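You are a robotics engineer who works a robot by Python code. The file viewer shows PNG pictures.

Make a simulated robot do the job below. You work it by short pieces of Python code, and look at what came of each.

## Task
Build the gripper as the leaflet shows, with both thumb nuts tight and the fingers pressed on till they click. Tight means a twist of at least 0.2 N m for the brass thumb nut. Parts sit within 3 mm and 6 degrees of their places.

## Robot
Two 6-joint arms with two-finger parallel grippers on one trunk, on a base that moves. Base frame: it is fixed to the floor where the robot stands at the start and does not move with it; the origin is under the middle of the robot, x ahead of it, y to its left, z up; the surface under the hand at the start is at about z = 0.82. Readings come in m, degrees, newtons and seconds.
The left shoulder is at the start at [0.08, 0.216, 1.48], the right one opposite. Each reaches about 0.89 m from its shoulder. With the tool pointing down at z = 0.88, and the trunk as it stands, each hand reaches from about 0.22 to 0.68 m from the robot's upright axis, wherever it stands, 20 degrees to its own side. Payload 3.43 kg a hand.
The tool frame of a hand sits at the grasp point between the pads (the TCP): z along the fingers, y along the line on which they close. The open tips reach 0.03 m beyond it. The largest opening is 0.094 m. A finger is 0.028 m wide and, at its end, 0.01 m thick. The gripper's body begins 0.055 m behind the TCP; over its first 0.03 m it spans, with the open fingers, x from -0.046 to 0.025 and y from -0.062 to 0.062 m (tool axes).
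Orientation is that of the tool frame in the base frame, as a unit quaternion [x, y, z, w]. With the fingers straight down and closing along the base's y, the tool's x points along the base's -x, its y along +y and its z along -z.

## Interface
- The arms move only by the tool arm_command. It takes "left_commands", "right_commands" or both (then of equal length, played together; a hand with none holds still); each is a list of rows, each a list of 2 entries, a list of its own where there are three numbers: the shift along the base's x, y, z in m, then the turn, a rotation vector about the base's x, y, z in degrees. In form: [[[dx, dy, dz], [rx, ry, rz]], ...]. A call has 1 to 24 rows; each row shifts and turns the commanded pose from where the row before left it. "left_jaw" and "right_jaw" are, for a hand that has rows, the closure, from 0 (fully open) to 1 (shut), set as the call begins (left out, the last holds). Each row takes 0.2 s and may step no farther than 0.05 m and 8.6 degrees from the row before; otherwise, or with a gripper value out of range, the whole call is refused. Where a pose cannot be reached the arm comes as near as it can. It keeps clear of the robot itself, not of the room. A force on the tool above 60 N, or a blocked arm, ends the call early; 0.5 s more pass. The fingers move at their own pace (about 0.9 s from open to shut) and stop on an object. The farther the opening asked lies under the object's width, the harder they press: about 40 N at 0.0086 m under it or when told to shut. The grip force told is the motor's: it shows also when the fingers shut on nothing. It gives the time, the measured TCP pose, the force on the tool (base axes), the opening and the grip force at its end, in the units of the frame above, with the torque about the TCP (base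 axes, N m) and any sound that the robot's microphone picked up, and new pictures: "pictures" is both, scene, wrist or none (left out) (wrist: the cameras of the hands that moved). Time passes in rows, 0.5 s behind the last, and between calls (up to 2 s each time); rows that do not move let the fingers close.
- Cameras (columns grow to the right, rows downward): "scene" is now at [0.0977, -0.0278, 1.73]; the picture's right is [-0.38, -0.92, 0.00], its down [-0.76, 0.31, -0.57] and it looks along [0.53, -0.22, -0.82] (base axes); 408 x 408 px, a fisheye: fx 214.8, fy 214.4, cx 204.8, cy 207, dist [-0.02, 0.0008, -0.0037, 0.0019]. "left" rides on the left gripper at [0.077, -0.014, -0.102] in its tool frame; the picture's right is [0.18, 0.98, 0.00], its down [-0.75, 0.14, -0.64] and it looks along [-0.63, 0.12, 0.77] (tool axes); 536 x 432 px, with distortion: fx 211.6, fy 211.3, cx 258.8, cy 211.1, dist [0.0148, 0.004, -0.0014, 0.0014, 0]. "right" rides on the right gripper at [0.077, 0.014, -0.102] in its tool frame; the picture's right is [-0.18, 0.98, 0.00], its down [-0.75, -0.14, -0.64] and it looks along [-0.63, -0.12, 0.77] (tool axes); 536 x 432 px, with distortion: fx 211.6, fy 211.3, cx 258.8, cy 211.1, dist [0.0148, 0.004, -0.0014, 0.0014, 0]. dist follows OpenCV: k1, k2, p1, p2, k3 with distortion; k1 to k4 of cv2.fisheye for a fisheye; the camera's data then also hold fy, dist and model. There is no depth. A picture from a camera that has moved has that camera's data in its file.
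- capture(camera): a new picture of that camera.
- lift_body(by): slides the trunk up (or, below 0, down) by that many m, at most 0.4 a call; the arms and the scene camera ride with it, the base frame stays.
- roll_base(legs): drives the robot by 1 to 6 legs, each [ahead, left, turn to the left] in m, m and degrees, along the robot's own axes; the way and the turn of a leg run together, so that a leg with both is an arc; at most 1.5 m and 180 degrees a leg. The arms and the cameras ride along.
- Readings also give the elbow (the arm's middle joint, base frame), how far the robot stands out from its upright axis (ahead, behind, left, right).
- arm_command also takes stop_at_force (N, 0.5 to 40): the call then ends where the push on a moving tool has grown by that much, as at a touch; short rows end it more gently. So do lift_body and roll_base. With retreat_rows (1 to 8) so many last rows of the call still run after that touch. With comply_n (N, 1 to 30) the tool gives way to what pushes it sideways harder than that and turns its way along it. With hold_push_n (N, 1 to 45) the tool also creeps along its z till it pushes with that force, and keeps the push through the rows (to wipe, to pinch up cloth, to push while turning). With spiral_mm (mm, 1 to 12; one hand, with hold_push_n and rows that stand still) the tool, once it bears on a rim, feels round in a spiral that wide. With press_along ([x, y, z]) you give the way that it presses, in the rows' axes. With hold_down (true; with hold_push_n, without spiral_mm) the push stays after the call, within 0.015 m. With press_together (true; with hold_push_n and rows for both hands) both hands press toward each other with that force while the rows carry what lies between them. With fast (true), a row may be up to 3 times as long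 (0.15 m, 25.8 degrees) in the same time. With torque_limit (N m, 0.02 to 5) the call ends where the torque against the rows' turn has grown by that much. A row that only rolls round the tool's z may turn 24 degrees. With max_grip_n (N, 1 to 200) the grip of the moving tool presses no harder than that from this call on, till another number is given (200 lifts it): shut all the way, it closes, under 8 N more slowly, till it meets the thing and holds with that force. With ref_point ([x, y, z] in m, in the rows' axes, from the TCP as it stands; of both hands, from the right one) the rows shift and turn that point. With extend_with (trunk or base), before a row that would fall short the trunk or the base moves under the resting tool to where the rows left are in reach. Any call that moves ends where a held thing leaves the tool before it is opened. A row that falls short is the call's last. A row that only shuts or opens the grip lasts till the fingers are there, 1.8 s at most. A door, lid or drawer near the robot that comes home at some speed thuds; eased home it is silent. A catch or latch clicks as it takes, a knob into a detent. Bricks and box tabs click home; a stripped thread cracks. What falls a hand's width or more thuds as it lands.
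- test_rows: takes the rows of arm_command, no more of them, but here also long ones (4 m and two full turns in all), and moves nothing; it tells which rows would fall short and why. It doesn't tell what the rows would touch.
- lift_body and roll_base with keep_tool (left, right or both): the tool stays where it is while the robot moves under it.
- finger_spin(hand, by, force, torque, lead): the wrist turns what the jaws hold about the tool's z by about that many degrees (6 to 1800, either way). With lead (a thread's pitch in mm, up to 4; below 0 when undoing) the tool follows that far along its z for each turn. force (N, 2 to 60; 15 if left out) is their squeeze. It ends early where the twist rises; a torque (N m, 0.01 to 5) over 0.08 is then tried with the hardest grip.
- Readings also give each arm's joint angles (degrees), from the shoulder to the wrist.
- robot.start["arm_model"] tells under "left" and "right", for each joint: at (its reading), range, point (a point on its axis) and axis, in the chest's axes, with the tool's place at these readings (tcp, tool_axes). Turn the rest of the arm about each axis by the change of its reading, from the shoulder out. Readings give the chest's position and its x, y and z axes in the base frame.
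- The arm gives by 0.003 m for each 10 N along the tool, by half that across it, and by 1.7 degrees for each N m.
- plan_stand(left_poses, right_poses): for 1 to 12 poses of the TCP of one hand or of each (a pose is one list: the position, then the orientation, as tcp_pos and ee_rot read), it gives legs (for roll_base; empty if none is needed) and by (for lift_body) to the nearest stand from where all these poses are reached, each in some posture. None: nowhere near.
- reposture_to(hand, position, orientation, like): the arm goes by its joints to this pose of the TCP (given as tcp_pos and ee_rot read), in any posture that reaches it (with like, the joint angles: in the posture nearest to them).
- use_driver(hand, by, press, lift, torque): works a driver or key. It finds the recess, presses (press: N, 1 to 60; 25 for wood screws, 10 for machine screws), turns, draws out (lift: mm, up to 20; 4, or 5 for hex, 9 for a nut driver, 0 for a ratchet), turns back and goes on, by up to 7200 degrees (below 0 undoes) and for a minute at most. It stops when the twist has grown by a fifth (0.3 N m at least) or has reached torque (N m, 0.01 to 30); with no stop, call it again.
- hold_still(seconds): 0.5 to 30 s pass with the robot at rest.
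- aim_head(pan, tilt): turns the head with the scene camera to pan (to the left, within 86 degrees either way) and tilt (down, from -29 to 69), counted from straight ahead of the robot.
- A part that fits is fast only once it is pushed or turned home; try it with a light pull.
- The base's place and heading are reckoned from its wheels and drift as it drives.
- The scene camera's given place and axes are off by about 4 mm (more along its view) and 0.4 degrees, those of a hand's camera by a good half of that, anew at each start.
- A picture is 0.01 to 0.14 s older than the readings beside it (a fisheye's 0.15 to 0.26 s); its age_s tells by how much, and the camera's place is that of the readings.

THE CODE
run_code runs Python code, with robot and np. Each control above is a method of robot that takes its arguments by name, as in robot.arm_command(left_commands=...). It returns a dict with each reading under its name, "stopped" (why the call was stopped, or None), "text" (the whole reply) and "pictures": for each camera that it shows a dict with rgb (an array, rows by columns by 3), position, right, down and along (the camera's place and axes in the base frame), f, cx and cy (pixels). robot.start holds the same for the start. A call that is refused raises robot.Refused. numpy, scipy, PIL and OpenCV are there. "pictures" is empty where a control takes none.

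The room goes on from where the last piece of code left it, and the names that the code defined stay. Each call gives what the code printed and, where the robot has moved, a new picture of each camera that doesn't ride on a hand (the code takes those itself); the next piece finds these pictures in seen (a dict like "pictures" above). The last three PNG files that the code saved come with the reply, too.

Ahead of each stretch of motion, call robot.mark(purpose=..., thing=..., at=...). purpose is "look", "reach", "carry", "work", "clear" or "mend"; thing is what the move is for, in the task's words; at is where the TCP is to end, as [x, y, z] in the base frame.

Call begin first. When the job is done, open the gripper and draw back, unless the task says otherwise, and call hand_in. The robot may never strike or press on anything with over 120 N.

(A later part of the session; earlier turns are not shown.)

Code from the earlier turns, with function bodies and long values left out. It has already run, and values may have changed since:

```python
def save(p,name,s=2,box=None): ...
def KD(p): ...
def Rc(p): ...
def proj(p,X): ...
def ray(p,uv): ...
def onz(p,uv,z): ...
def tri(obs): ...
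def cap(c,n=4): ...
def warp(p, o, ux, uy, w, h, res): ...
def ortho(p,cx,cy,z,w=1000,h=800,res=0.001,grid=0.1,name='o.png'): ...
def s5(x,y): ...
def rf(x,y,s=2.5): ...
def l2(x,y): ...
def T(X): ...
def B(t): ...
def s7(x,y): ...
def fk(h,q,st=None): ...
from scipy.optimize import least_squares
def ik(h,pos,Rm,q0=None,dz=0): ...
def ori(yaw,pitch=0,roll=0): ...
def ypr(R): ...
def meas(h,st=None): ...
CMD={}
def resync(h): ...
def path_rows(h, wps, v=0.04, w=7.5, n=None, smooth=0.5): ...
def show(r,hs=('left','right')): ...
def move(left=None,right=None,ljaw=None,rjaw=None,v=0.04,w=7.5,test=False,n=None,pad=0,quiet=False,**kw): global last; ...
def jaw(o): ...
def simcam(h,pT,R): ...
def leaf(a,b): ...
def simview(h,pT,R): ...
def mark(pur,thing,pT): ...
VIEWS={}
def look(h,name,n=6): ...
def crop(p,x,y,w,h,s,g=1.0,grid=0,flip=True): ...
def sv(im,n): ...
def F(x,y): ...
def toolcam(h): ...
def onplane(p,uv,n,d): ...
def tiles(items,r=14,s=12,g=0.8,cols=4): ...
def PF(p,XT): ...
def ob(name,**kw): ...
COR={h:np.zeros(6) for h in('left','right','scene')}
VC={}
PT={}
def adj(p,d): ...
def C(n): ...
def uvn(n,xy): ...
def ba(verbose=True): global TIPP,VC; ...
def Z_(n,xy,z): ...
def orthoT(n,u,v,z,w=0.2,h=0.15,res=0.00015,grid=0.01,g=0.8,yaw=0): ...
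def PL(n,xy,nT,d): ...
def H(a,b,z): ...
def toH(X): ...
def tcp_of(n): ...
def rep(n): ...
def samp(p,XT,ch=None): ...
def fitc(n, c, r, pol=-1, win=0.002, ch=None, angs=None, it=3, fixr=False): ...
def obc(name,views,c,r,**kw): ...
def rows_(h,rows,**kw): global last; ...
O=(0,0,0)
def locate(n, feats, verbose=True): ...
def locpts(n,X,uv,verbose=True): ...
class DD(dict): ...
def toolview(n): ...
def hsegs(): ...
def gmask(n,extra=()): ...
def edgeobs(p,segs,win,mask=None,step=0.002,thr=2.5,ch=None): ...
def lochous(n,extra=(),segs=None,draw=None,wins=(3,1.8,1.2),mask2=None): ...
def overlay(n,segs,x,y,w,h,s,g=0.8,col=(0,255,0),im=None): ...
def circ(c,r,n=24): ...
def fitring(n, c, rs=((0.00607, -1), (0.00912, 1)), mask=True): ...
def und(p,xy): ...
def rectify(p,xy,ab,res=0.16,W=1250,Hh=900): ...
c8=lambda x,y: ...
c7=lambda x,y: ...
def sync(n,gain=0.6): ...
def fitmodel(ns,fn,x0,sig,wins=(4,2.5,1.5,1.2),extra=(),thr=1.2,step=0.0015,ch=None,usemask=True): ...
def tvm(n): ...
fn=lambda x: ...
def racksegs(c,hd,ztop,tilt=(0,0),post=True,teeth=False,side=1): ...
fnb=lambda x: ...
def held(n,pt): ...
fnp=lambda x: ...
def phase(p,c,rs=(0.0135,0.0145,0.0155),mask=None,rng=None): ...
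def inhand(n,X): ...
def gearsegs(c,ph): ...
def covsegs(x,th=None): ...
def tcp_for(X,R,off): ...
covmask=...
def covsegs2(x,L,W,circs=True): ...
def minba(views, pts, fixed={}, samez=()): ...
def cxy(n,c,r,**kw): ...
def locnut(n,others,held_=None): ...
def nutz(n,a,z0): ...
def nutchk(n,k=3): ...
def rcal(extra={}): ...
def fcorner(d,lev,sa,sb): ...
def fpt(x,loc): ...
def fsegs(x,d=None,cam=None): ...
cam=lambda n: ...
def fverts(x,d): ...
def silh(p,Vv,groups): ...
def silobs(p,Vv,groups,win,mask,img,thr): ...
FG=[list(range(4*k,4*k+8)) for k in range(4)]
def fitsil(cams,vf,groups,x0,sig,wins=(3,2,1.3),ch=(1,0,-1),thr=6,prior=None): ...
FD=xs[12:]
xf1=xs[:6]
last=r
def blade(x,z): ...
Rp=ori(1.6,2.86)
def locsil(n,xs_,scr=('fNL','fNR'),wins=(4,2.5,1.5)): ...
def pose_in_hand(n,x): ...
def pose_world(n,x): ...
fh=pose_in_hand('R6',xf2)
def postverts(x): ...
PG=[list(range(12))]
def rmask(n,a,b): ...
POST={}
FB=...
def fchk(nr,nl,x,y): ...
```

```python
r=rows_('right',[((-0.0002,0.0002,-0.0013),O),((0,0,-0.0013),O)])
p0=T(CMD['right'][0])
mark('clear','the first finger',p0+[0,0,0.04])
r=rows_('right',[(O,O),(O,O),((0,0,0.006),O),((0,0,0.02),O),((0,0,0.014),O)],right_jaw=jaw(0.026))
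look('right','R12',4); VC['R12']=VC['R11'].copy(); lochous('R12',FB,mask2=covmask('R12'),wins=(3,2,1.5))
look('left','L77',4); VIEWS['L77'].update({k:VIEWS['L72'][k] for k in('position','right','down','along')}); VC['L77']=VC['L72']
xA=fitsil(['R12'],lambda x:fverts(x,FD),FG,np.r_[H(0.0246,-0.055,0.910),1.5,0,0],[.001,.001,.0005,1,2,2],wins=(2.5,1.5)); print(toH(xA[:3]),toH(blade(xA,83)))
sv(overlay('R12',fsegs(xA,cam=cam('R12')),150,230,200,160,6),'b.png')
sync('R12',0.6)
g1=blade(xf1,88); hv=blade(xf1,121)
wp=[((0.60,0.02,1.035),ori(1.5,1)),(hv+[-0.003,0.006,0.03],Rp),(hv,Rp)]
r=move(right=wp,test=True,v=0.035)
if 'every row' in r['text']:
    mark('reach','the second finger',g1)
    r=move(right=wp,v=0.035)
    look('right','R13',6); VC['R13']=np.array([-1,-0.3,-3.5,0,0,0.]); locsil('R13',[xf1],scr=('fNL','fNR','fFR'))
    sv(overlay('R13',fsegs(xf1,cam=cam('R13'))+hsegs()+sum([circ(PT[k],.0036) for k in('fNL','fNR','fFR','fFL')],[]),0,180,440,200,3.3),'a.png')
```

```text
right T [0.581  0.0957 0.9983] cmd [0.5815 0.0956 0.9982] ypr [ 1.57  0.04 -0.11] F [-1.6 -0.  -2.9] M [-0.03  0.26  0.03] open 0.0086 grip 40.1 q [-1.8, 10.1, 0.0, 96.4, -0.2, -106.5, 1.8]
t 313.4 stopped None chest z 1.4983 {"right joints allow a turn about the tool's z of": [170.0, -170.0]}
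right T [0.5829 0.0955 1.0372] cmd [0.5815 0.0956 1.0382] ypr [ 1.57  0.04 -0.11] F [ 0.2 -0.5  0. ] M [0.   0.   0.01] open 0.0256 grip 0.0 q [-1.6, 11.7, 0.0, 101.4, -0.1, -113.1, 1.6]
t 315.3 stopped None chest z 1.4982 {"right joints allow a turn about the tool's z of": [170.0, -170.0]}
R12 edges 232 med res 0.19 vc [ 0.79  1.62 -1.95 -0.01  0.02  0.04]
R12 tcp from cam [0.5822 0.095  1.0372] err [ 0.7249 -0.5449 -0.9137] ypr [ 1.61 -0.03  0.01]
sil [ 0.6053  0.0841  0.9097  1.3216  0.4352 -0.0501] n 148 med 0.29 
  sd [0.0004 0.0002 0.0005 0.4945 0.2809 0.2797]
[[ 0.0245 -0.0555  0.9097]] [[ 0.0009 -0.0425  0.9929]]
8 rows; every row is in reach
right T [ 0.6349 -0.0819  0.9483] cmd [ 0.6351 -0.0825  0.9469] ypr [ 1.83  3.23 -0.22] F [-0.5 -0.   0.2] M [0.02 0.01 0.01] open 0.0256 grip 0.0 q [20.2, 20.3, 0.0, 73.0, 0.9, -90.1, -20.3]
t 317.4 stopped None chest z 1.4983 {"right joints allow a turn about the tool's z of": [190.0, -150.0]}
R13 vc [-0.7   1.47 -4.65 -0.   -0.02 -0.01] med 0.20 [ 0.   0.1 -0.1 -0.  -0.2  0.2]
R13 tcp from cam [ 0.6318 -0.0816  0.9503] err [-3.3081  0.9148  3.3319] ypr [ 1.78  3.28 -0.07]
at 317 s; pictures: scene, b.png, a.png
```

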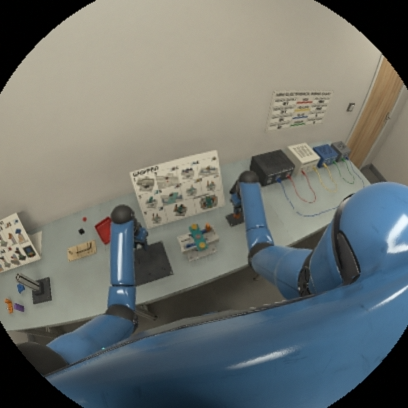

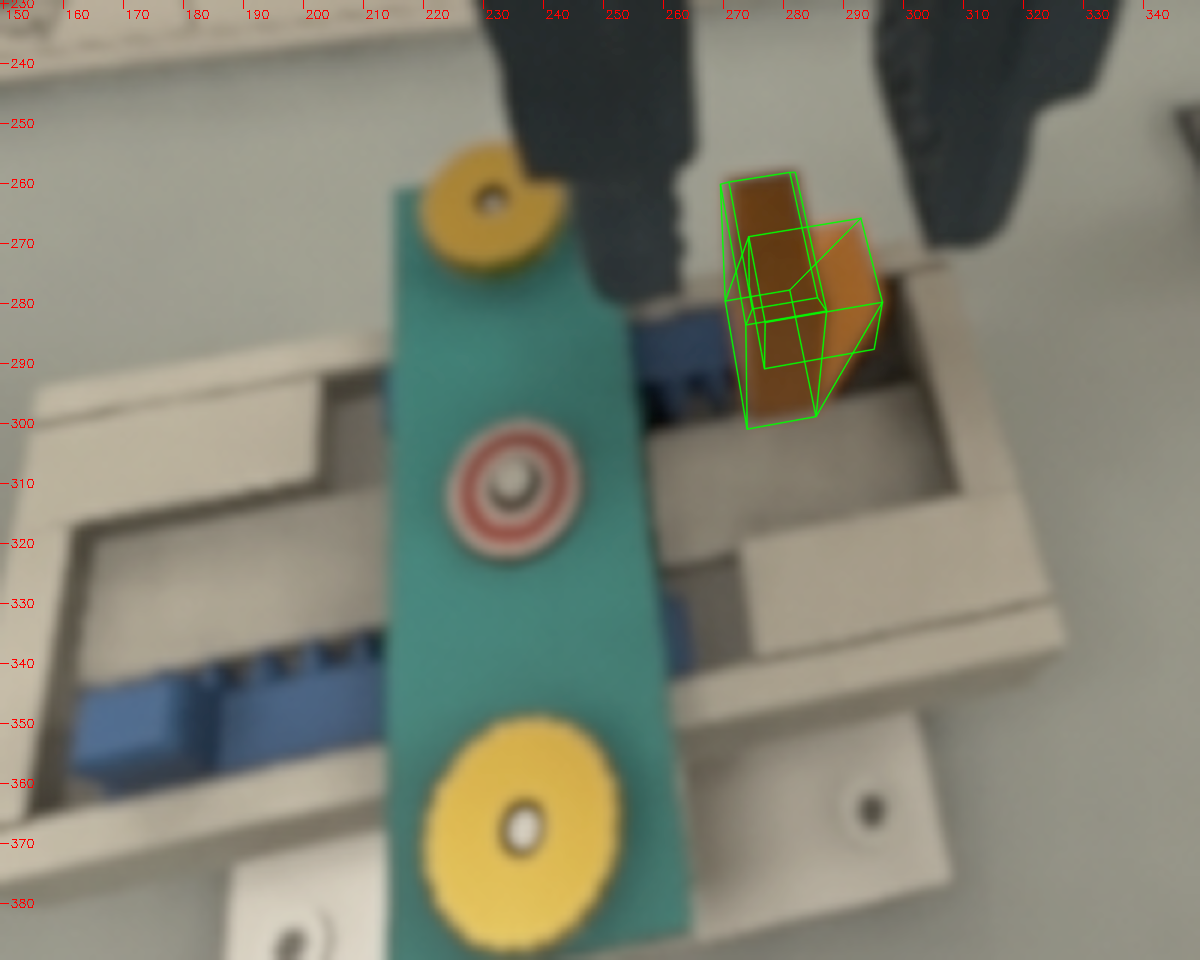

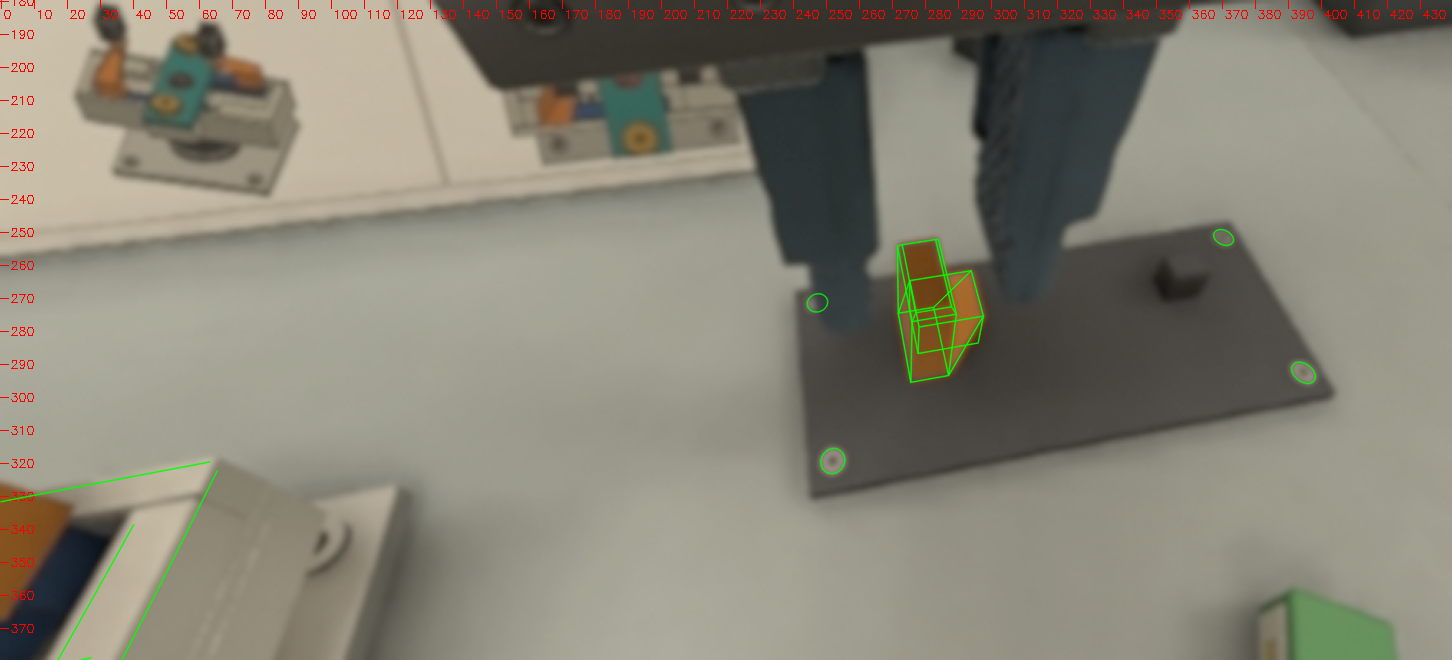

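```python
sync('R13',0.8)
r=move(right=[(blade(xf1,110),Rp),(g1,Rp)],v=0.012)
def locscr(n,scr=('fNL','fNR','fFR'),prior=np.array([-0.7,0.3,-3.8,0,0,0.])):
    VC[n]=prior.copy(); p=VIEWS[n]; uv=np.array([F(*cxy(n,PT[k],0.0038,win=0.0035)) for k in scr]); X=B([PT[k] for k in scr])
    s=least_squares(lambda d:np.r_[(proj(adj(p,COR['right']+d),X)-uv).ravel()/0.2,(d-prior)/np.repeat((1.2,0.08),3)],prior); VC[n]=s.x; print(np.round(s.x,2),np.round(s.fun[:-6]*.2,1)); rep(n)
look('right','R14',4); locscr('R14'); o=inhand('R14',g1); print(o)
r=rows_('right',[((0,0.6*o[1],0),O),(O,O),(O,O)],right_jaw=1)
look('right','R15',6); locscr('R15')
fh0=fh; fh=pose_in_hand('R15',xf1); print(fh,blade(fh,70))
tv=toolview('R15')
sv(np.hstack([overlay(tv,fsegs(fh,cam=T(tv['position'])),245,210,70,80,10,g=0.6),crop(R15,245,210,70,80,10,0.6)]),'a.png')
POST['near']=fitsil([(C(n),rmask(n,-24.5,54.7)) for n in('L77','R12')],postverts,PG,POST['near'],[2,2,.2,.1,.1],wins=(2,1.3),ch=(-1,-.5,0))
```

```text
right T [ 0.6392 -0.0836  0.9128] cmd [ 0.6367 -0.0823  0.914 ] ypr [ 1.32  2.83 -0.1 ] F [-0.7  0.6  0.2] M [0.   0.01 0.01] open 0.0256 grip 0.0 q [20.3, 22.6, 0.0, 63.0, 0.9, -82.9, -19.9]
t 318.7 stopped None chest z 1.4983 {"right joints allow a turn about the tool's z of": [190.0, -150.0]}
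[-0.33 -0.18 -4.35  0.   -0.02  0.06] [ 0.   0.1  0.  -0.2 -0.1  0.1]
R14 tcp from cam [ 0.637  -0.0841  0.9137] err [ 0.2431 -1.7885 -0.2899] ypr [ 1.24  2.75 -0.06]
[-0.0002  0.0018  0.0003]
right T [ 0.6391 -0.0817  0.9126] cmd [ 0.6367 -0.0812  0.914 ] ypr [ 1.32  2.83 -0.1 ] F [ 0.3 -0.1  0.5] M [0.   0.   0.01] open 0.0091 grip 39.8 q [20.0, 22.4, 0.0, 63.2, 0.8, -83.0, -19.7]
t 319.4 stopped None chest z 1.4982 {'left_mean force': [-0.25, 0.02, 0.47], 'right_mean force': [-0.08, 0.39, 0.39], "right joints allow a turn about the tool's z of": [190.0, -150.0]}
[-0.29  0.69 -4.79 -0.02 -0.03  0.05] [ 0.   0.1  0.1 -0.2 -0.1  0.1]
R15 tcp from cam [ 0.6366 -0.0816  0.9139] err [-0.1232 -0.3363 -0.0885] ypr [ 1.24  2.75 -0.06]
[ 0.0247 -0.0128 -0.0879  0.4134 -0.1169  0.3836] [ 0.0001 -0.0006 -0.0179]
sil [-23.4981  55.9689 929.5606   5.0211   6.9372] n 7 med 0.14 
  sd [0.3618 0.9896 0.1998 0.0983 0.0999]
at 319 s; pictures: scene, a.png
```

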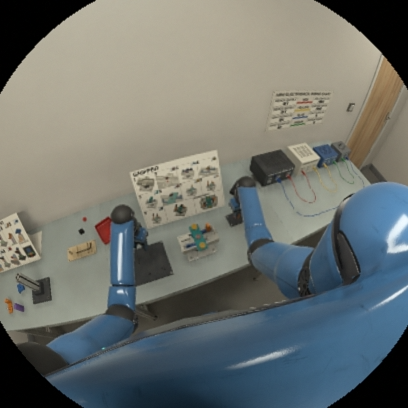

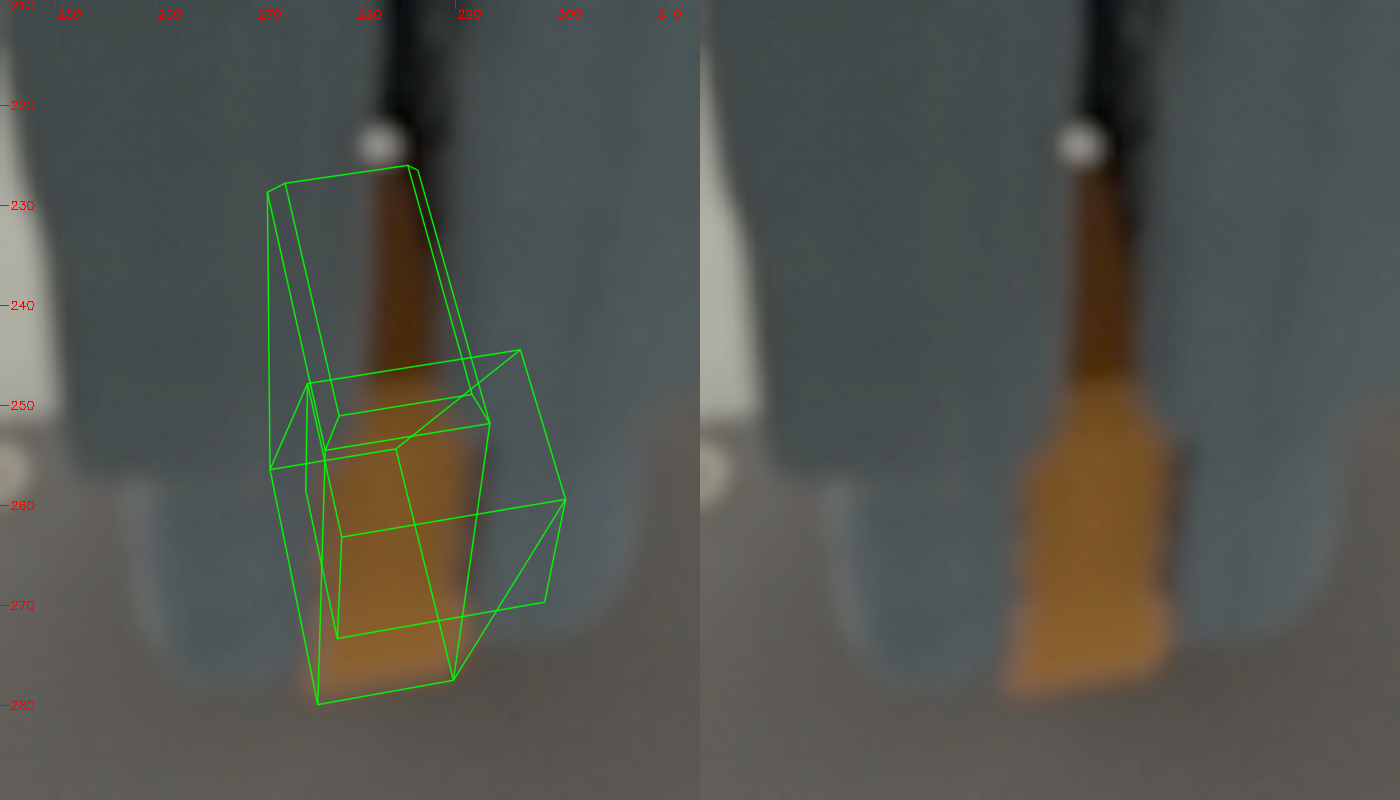

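```python
fh=np.array([0.0247,-0.0127,-0.088,0,0,0.1])
def postsegs(x):
    a,b=x[:2]; f=lambda da,db,z:H((a+da)*1e-3,(b+db)*1e-3,z*1e-3)
    return [(f(5,-6,928),f(5,6,928)),(f(-4,7,928),f(4,7,928)),(f(5,7,911),f(5,7,927)),(f(-5,-7,911),f(-5,-7,927)),(f(-5,7,911),f(-5,7,927)),(f(-5,-79.2,909),f(5,-79.2,909))]
for ns in(['L71','R7'],['L77','R12']): fitmodel(ns,postsegs,[-24.4,54.7],[2,2],wins=(1.5,1.2))
Rg=ori(181.5); g=tcp_for(H(-0.0244,0.0549,0.9345),Rg,fh[:3]); print(g,ik('right',B(g),Rg,[-15,10,0,100,0,-110,-160]))
sync('R15',0.7); p0=T(CMD['right'][0]); up=T(-CMD['right'][1][:,2])
wp=[(p0+[0.005,0.015,0.085],ori(25,1.5)),((0.655,0.02,1.035),ori(80)),((0.655,0.13,1.038),ori(135)),((0.62,0.178,1.038),ori(170)),(g+[0.005,0,0.012],Rg),(g,Rg)]
r=move(right=[(p0+up*0.024,None)]+wp,test=True,v=0.035,w=8.3)
if 'every row' in r['text']:
    mark('carry','the second finger',g-[0,0,0.025])
    r=move(right=[(p0+up*0.024,None)],v=0.005,stop_at_force=12)
    if not r['stopped']:
        r=move(right=wp,v=0.035,w=8.3)
        OTHER=None
        look('right','R16',4); VC['R16']=np.array([0,0.5,-2.5,0,0,0.]); lochous('R16',FB,mask2=covmask('R16'),wins=(5,3,2))
        xw,xl=fchk('R17','L78',446,195)
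        sv(overlay('R17',hsegs()+fsegs(xw,cam=cam('R17')),100,230,260,170,5),'a.png')
```

```text
fit [-24.3042  54.6448] n 80 med 0.39
fit [-24.3385  54.6838] n 76 med 0.74
[0.5786 0.1811 1.0225] (array([ -13.4,   12.6,    0. ,   97.6,    0. , -110.2, -166.4]), True)
24 rows; every row is in reach
right T [ 0.6392 -0.0814  0.9357] cmd [ 0.6355 -0.0815  0.9379] ypr [ 1.32  2.83 -0.1 ] F [ 0.5 -0.3 -0.6] M [ 0.01 -0.02  0.03] open 0.009 grip 40.7 q [19.9, 21.7, 0.0, 68.6, 0.8, -87.6, -19.5]
t 321.0 stopped None chest z 1.4982 {"right joints allow a turn about the tool's z of": [190.0, -150.0]}
right T [0.58   0.1795 1.0202] cmd [0.5786 0.1811 1.0225] ypr [-178.28    0.07    0.15] F [0.3 0.4 0.2] M [0.01 0.03 0.  ] open 0.009 grip 40.1 q [-13.2, 12.8, 0.0, 96.9, -0.1, -109.7, -166.7]
t 326.2 stopped None chest z 1.4983 {"right joints allow a turn about the tool's z of": [330.0, 0.0]}
R16 edges 208 med res 0.20 vc [-0.99  1.55 -2.64 -0.01 -0.02  0.04]
R16 tcp from cam [0.58   0.1806 1.0214] err [ 1.3638 -0.4733 -1.1007] ypr [-178.37    0.12    0.07]
R17 edges 203 med res 0.20 vc [-1.    1.56 -2.64 -0.01 -0.03  0.05]
R17 tcp from cam [0.58   0.1806 1.0214] err [ 1.3602 -0.4626 -1.0932] ypr [-178.37    0.12    0.08]
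right says [[-23.2612  54.2299 933.4427]] [-178.373    -0.1195    0.1764]
L78 edges 195 med res 0.11 vc [-0.02  0.55  0.31 -0.01  0.01 -0.03]
L78 tcp from cam [0.5881 0.3811 0.9995] err [-1.8942  1.0965 -0.4711] ypr [-29.79   0.35  -0.2 ]
sil [   0.5556    0.1926    0.9336 -178.4474   -0.0092    0.1561] n 154 med 0.32 
  sd [0.0001 0.0004 0.0003 0.0976 0.0925 0.0987]
left says [[-22.3615  54.3169 933.634 ]]
at 326 s; pictures: scene, b.png, a.png
```

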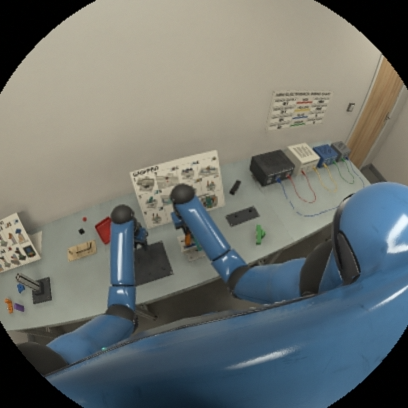

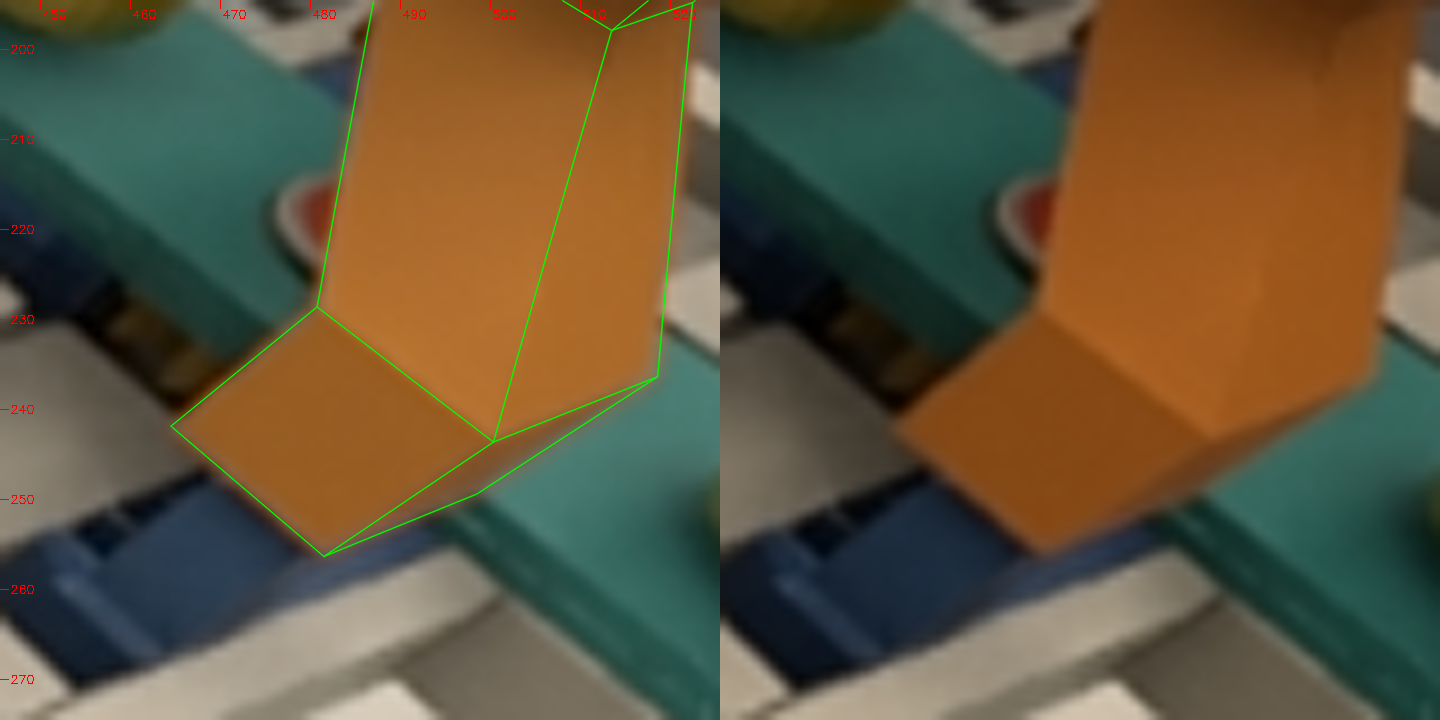

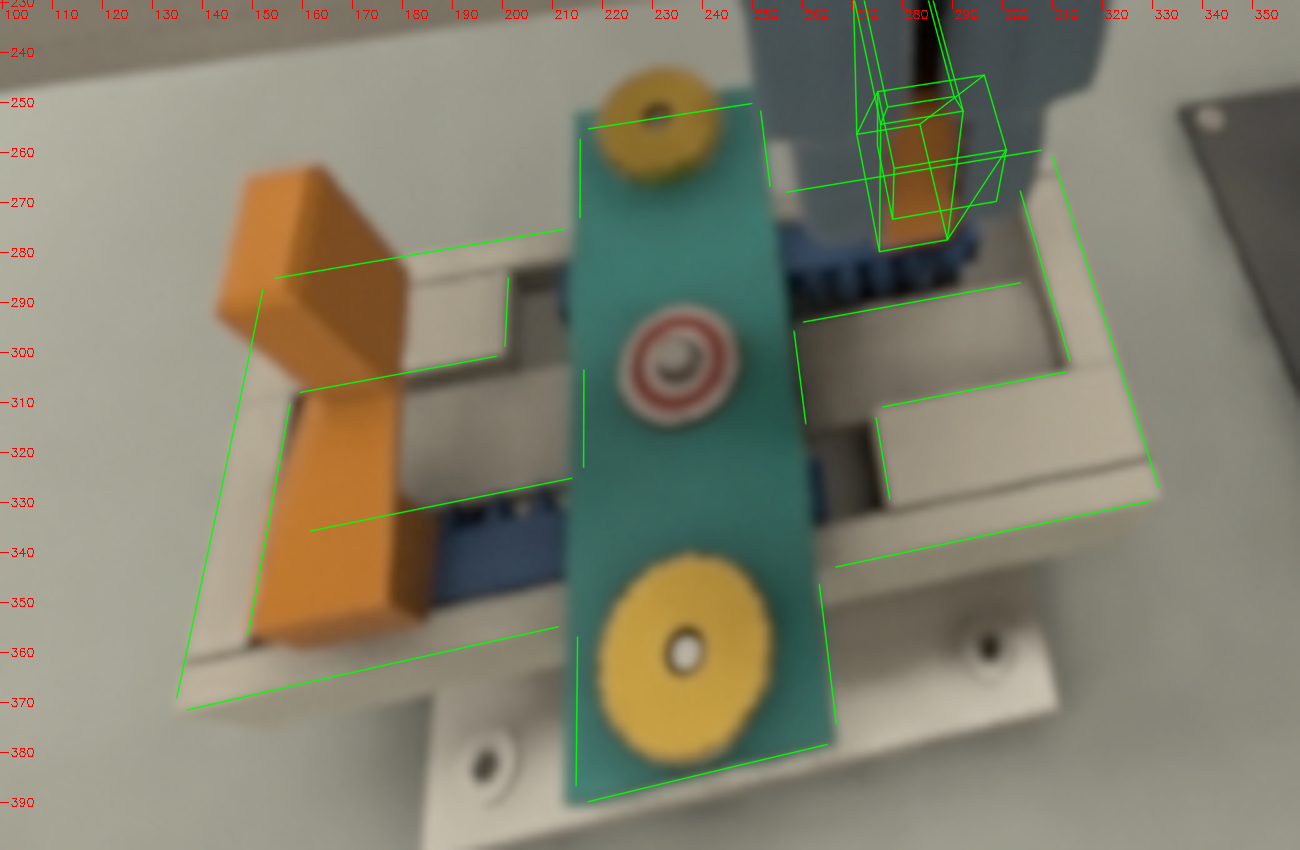

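```python
import inspect
print({h:(T(CMD[h][0]), ypr(CMD[h][1])) for h in CMD})
print(last['text'][:1500])
```

```text
{'left': (array([0.59, 0.38, 1.  ]), array([-30.,  -0.,   0.])), 'right': (array([0.5786, 0.1811, 1.0225]), array([-178.5,   -0. ,    0. ]))}
clock: 326.2
left_tcp_pos: [0.6965, -0.0861, 1.0011]
left_ee_rot: [0.572, 0.82, -0.003, 0.0]
left_force: [-0.2, 0.5, 0.7]
left_ft_torque: [0.02, 0.0, -0.03]
left_opening: 0.0345
left_finger_force: 0.1
left_joint angles: [-17.2, 15.6, 0.0, 89.1, 0.3, -104.4, -14.2]
left_elbow: [0.5154, 0.1759, 1.1611]
right_tcp_pos: [0.5597, -0.2353, 1.0202]
right_ee_rot: [0.945, -0.328, -0.001, 0.001]
right_force: [0.5, 0.1, 0.2]
right_ft_torque: [0.03, 0.02, 0.0]
right_opening: 0.009
right_finger_force: 40.1
right_joint angles: [-13.2, 12.8, 0.0, 96.9, -0.1, -109.7, -166.7]
right_elbow: [0.2791, -0.102, 1.1523]
right joints allow a turn about the tool's z of: [330.0, 0.0]
trunk travel left (down, up): [-0.831, 0.009]
robot x, y, heading: [0.2446, 0.1665, -38.3]
stands out: [0.601, 0.412, 0.372, 0.322]
chest position: [0.2447, 0.1647, 1.4983]
chest axes: [[0.7848, -0.6198, -0.0004], [0.6198, 0.7848, 0.0001], [0.0003, -0.0003, 1.0]]
head pan, tilt: [-22.4, 55.1]
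at 326 s; pictures: none, as the robot has not moved
```

```python
mark('carry','second finger',(0.5774,0.1814,0.998))
r=rows_('right',[((-0.0006,0.00015,0),O)]*2)
OTHER=None
xw,xl=fchk('R18','L79',446,195)
```

```text
right T [0.5791 0.1823 1.0206] cmd [0.5774 0.1814 1.0225] ypr [-178.43    0.07    0.15] F [ 0.   0.  -0.8] M [-0.02 -0.02  0.  ] open 0.009 grip 39.9 q [-13.3, 12.6, 0.0, 97.0, -0.1, -109.7, -166.6]
t 326.9 stopped None chest z 1.4982 {"right joints allow a turn about the tool's z of": [330.0, 0.0]}
R18 edges 204 med res 0.18 vc [-1.54  1.27 -1.53 -0.02 -0.03 -0.  ]
R18 tcp from cam [0.5792 0.1809 1.0211] err [ 1.8117 -0.4514 -1.4416] ypr [-178.56    0.02    0.06]
right says [[-23.8145  54.666  933.0637]] [-178.5603   -0.0247    0.1599]
L79 edges 188 med res 0.15 vc [ 0.03  0.51  0.42 -0.01  0.02 -0.03]
L79 tcp from cam [0.5882 0.3811 0.9994] err [-1.8441  1.1435 -0.5786] ypr [-29.79   0.35  -0.19]
sil [   0.555     0.193     0.9331 -178.6308    0.0792    0.1409] n 154 med 0.24 
  sd [0.0001 0.0004 0.0003 0.0972 0.0917 0.0986]
left says [[-22.9586  54.7458 933.1165]]
at 327 s; pictures: scene, b.png
```

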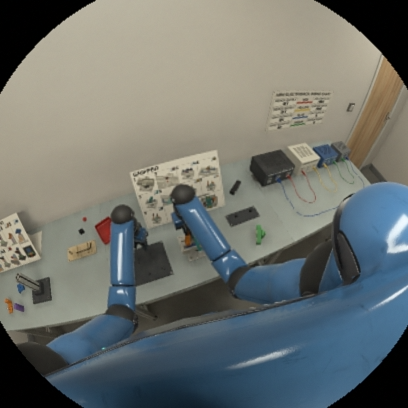

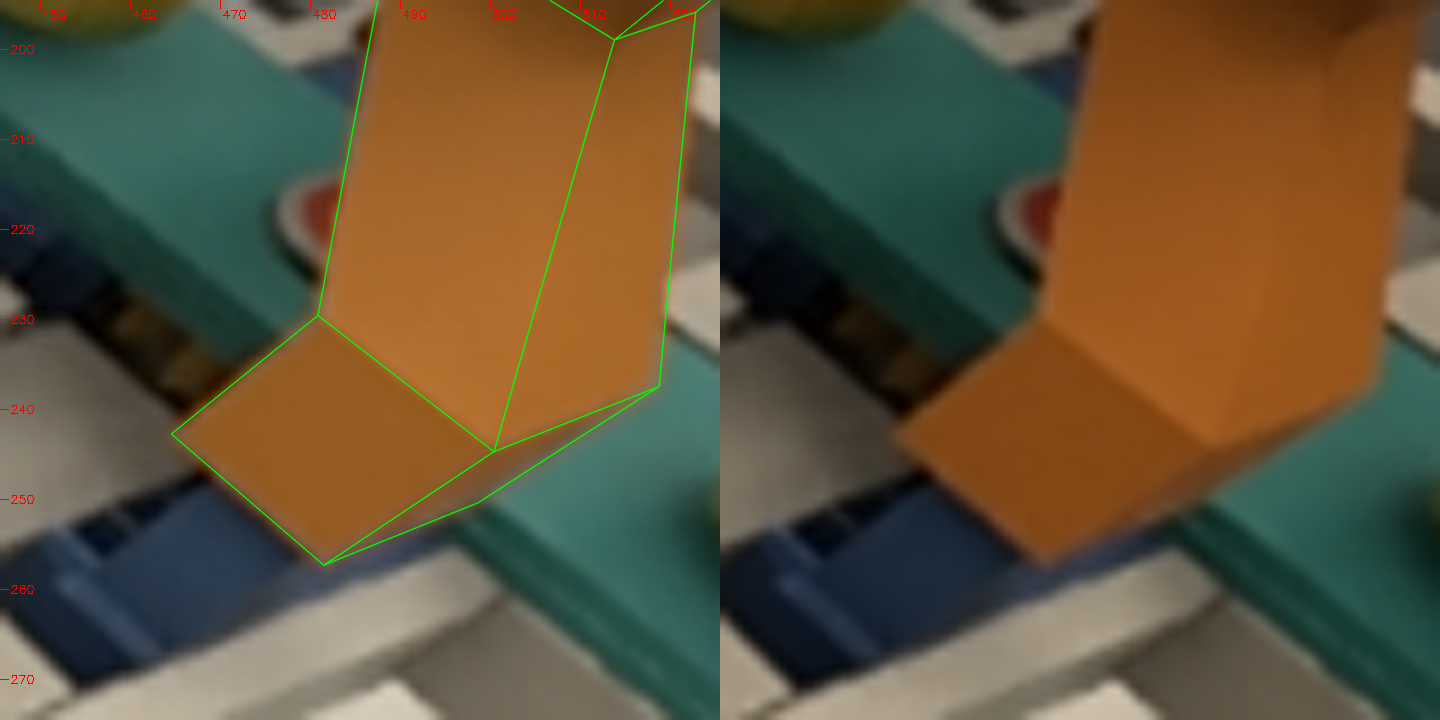

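```python
r=rows_('right',[((-0.0004,0,-0.001),O)]*2,stop_at_force=4)
xw,xl=fchk('R19','L80',446,195)
```

```text
right T [0.5802 0.1823 1.0179] cmd [0.5766 0.1814 1.0205] ypr [-178.43    0.07    0.15] F [-0.2  1.3 -0.2] M [ 0.05 -0.01  0.02] open 0.009 grip 39.7 q [-13.3, 12.5, 0.0, 96.8, -0.1, -109.3, -166.5]
t 327.6 stopped None chest z 1.4982 {"right joints allow a turn about the tool's z of": [330.0, 0.0]}
R19 edges 202 med res 0.21 vc [-2.37  0.84 -2.82  0.   -0.04 -0.01]
R19 tcp from cam [0.5783 0.1815 1.0183] err [ 1.7123  0.1409 -2.2241] ypr [-178.56   -0.03    0.11]
right says [[-24.6264  55.2029 930.246 ]] [-178.5557    0.027     0.2097]
L80 edges 189 med res 0.11 vc [-0.01  0.53  0.48 -0.01  0.03 -0.02]
L80 tcp from cam [0.5882 0.3811 0.9994] err [-1.8011  1.0958 -0.6164] ypr [-29.79   0.34  -0.19]
sil [   0.5544    0.1935    0.9307 -178.6196    0.1217    0.1938] n 153 med 0.29 
  sd [0.0001 0.0004 0.0003 0.0969 0.0916 0.0986]
left says [[-23.5299  55.2638 930.708 ]]
at 328 s; pictures: scene, b.png
```

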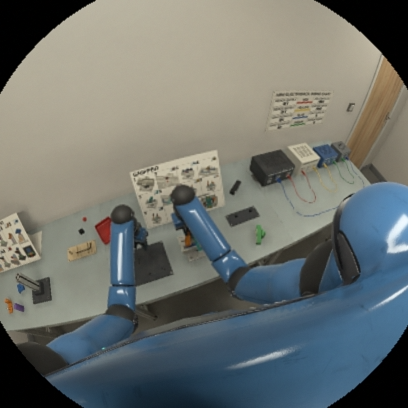

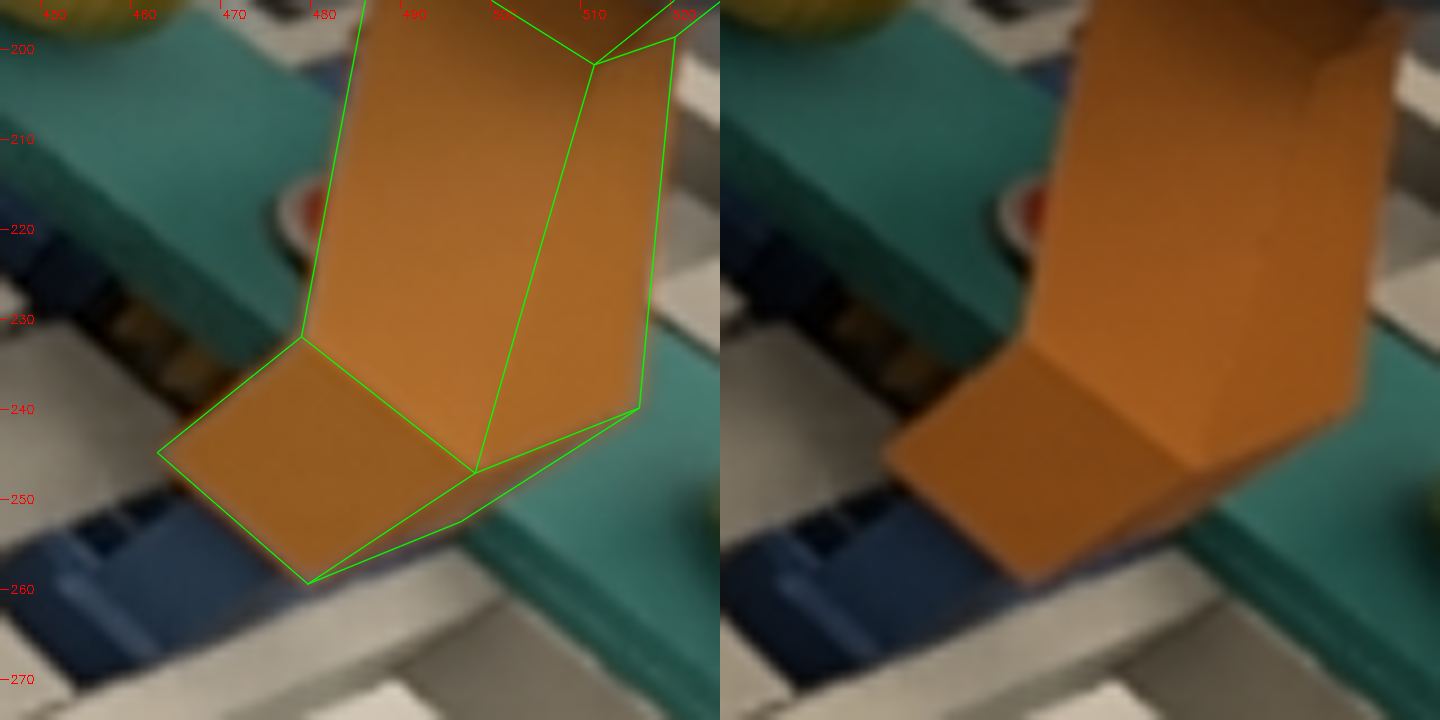

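```python
mark('work','second finger',(0.5766,0.1814,0.998))
r=rows_('right',[((0,0,-0.001),O)]*4+[((0,0,-0.0018),O)]*6+[((0,0,-0.001),O)]*8,stop_at_force=4)
xw,xl=fchk('R20','L81',430,205)
```

```text
right T [0.5791 0.1818 0.9968] cmd [0.5787 0.1811 0.9964] ypr [-178.43    0.11    0.04] F [-0.6  0.1  1.9] M [-0.01  0.02  0.01] open 0.0091 grip 39.9 q [-13.3, 11.8, 0.0, 93.8, 0.0, -105.8, -166.5]
t 331.9 stopped stopped in row 18 (right hand): the force on the tool changed by as much as was asked; the commanded pose now lies on the row's line, as far along as the tool got chest z 1.4982 {"right joints allow a turn about the tool's z of": [330.0, 0.0], 'heard': 'snap', 'stopped in row 18 (right hand)': "the force on the tool changed by as much as was asked; the commanded pose now lies on the row's line, as far along as the tool got"}
R20 edges 189 med res 0.30 vc [-1.47  0.64 -3.    0.01 -0.02  0.02]
R20 tcp from cam [0.5783 0.1816 0.9973] err [-0.4714  0.4788  0.9355] ypr [-178.5     0.08    0.18]
right says [[-24.8439  55.1503 909.3224]] [-178.4957   -0.0817    0.278 ]
L81 edges 160 med res 0.18 vc [-0.03  0.46  0.45 -0.01  0.03 -0.03]
L81 tcp from cam [0.5881 0.3811 0.9994] err [-1.8745  1.106  -0.6429] ypr [-29.78   0.34  -0.19]
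sil [   0.554     0.1934    0.9102 -178.5191   -0.0199    0.2694] n 134 med 0.31 
  sd [0.0001 0.0004 0.0004 0.0979 0.0949 0.099 ]
left says [[-23.9223  55.1033 910.2387]]
at 332 s; pictures: scene, b.png
```

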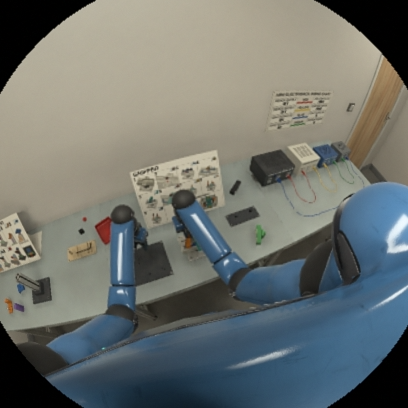

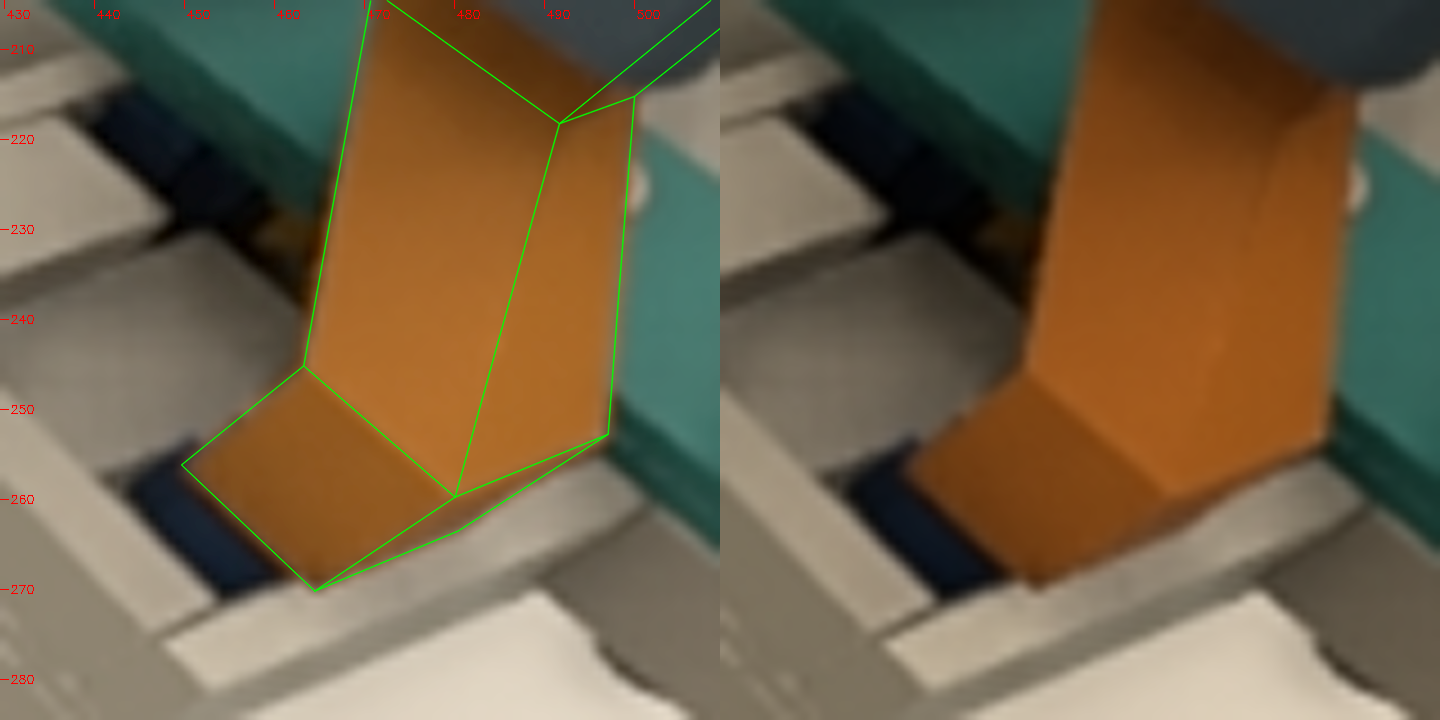

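```python
xB=xl.copy(); xBr=xw.copy()
r=rows_('right',[((0,0,-0.0006),O)]*6,stop_at_force=7)
print('pressed')
r=rows_('right',[((0,0,0.0007),O)]*7)
```

```text
right T [0.5793 0.1819 0.9968] cmd [0.5791 0.1813 0.9965] ypr [-178.43    0.11    0.04] F [ 0.3 -0.3  0.7] M [ 0.01 -0.01  0.02] open 0.0091 grip 39.9 q [-13.3, 11.9, 0.0, 93.7, 0.0, -105.8, -166.5]
t 333.9 stopped stopped in row 6 (right hand): the force on the tool changed by as much as was asked; the commanded pose now lies on the row's line, as far along as the tool got chest z 1.4982 {"right joints allow a turn about the tool's z of": [330.0, 0.0], 'stopped in row 6 (right hand)': "the force on the tool changed by as much as was asked; the commanded pose now lies on the row's line, as far along as the tool got"}
pressed
right T [0.5782 0.1797 1.0002] cmd [0.5791 0.1813 1.0014] ypr [-178.43    0.07    0.15] F [-0.2 -0.8 -1.4] M [-0.01 -0.01 -0.01] open 0.0091 grip 40.2 q [-13.2, 11.9, 0.0, 94.5, 0.0, -106.4, -166.6]
t 336.1 stopped None chest z 1.4983 {"right joints allow a turn about the tool's z of": [330.0, 0.0], 'heard': 'pop'}
at 336 s; pictures: scene
```

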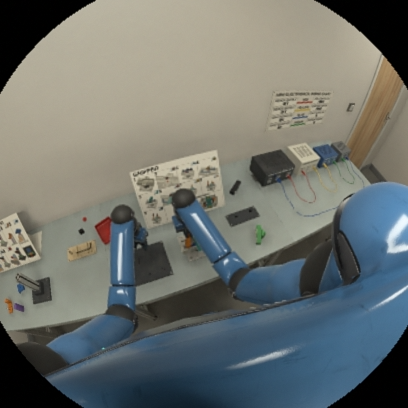

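```python
xw,xl=fchk('R21','L82',430,205)
```

```text
R21 edges 190 med res 0.23 vc [-0.8   0.45 -2.14  0.01 -0.01  0.01]
R21 tcp from cam [0.5783 0.1805 1.0017] err [-0.7842 -0.7844  0.3089] ypr [-178.58    0.      0.13]
right says [[-24.7238  54.1204 913.7148]] [-178.5843   -0.0003    0.2309]
L82 edges 170 med res 0.11 vc [ 0.02  0.41  0.26 -0.01  0.02 -0.03]
L82 tcp from cam [0.588  0.3812 0.9995] err [-2.0169  1.1943 -0.5266] ypr [-29.79   0.34  -0.2 ]
sil [   0.554     0.1924    0.9143 -178.6201    0.0721    0.2215] n 137 med 0.29 
  sd [0.0001 0.0004 0.0003 0.0977 0.0944 0.0989]
left says [[-23.9521  54.1421 914.2634]]
at 336 s; pictures: b.png
```

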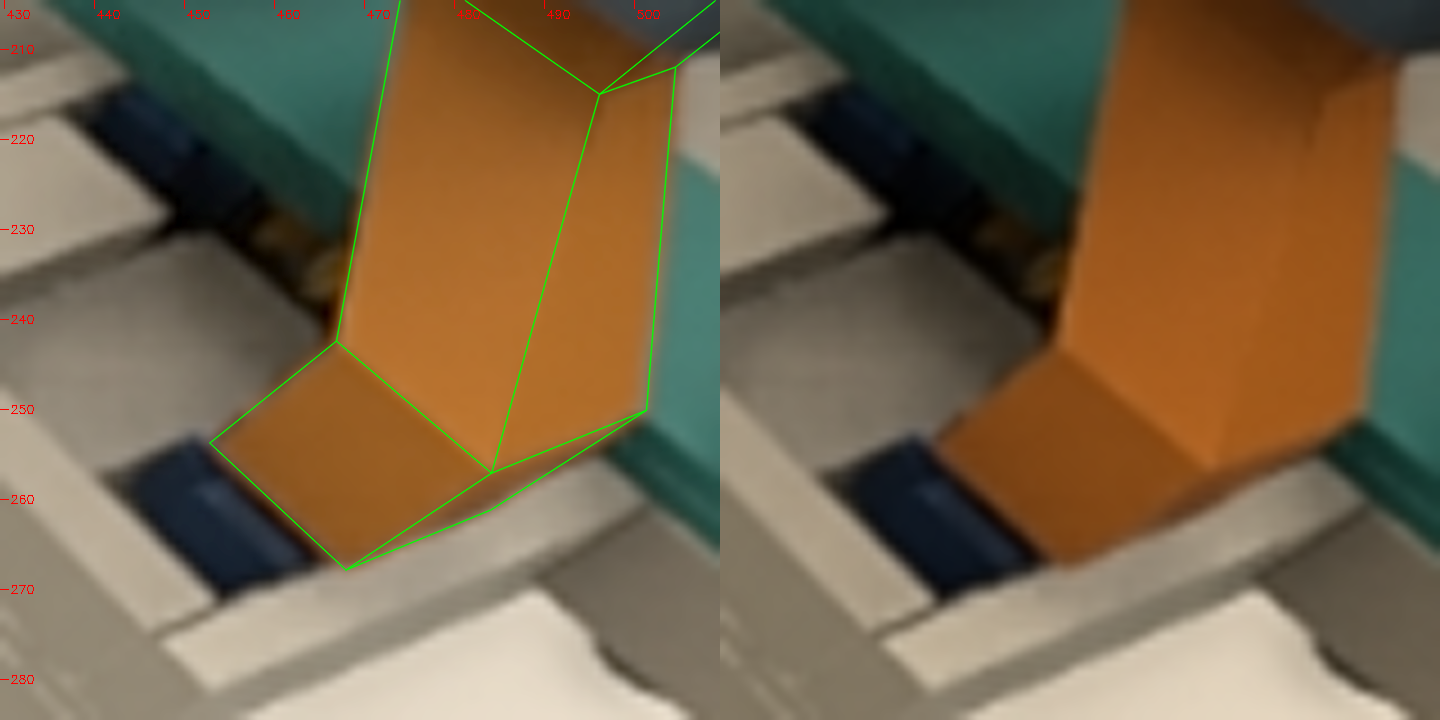

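```python
mark('mend','second finger',(0.5783,0.1814,1.019))
r=rows_('right',[((0,0,0.002),O)]+[((0,0,0.0045),O)]*3+[((0,0,0.002),O)])
xw,xl=fchk('R22','L83',446,195)
```

```text
right T [0.5768 0.1814 1.0182] cmd [0.5791 0.1813 1.0189] ypr [-178.43    0.11    0.04] F [-0.4 -0.6  0.1] M [0.01 0.02 0.02] open 0.0091 grip 40.2 q [-13.3, 12.4, 0.0, 97.1, -0.1, -109.5, -166.5]
t 337.7 stopped None chest z 1.4983 {"right joints allow a turn about the tool's z of": [330.0, 0.0]}
R22 edges 209 med res 0.20 vc [-2.15  0.21 -2.3   0.01 -0.05  0.  ]
R22 tcp from cam [0.5775 0.1811 1.0194] err [-1.514  -0.1185  0.502 ] ypr [-178.5     0.02    0.15]
right says [[-25.4902  54.731  931.4159]] [-178.4957   -0.0241    0.2546]
L83 edges 190 med res 0.11 vc [-0.08  0.51  0.43 -0.01  0.03 -0.02]
L83 tcp from cam [0.5881 0.381  0.9994] err [-1.8749  1.0496 -0.6008] ypr [-29.79   0.34  -0.19]
sil [   0.5535    0.193     0.9317 -178.5607    0.0769    0.2366] n 154 med 0.29 
  sd [0.0001 0.0004 0.0003 0.0971 0.0919 0.0986]
left says [[-24.5199  54.784  931.7426]]
at 338 s; pictures: scene, b.png
```

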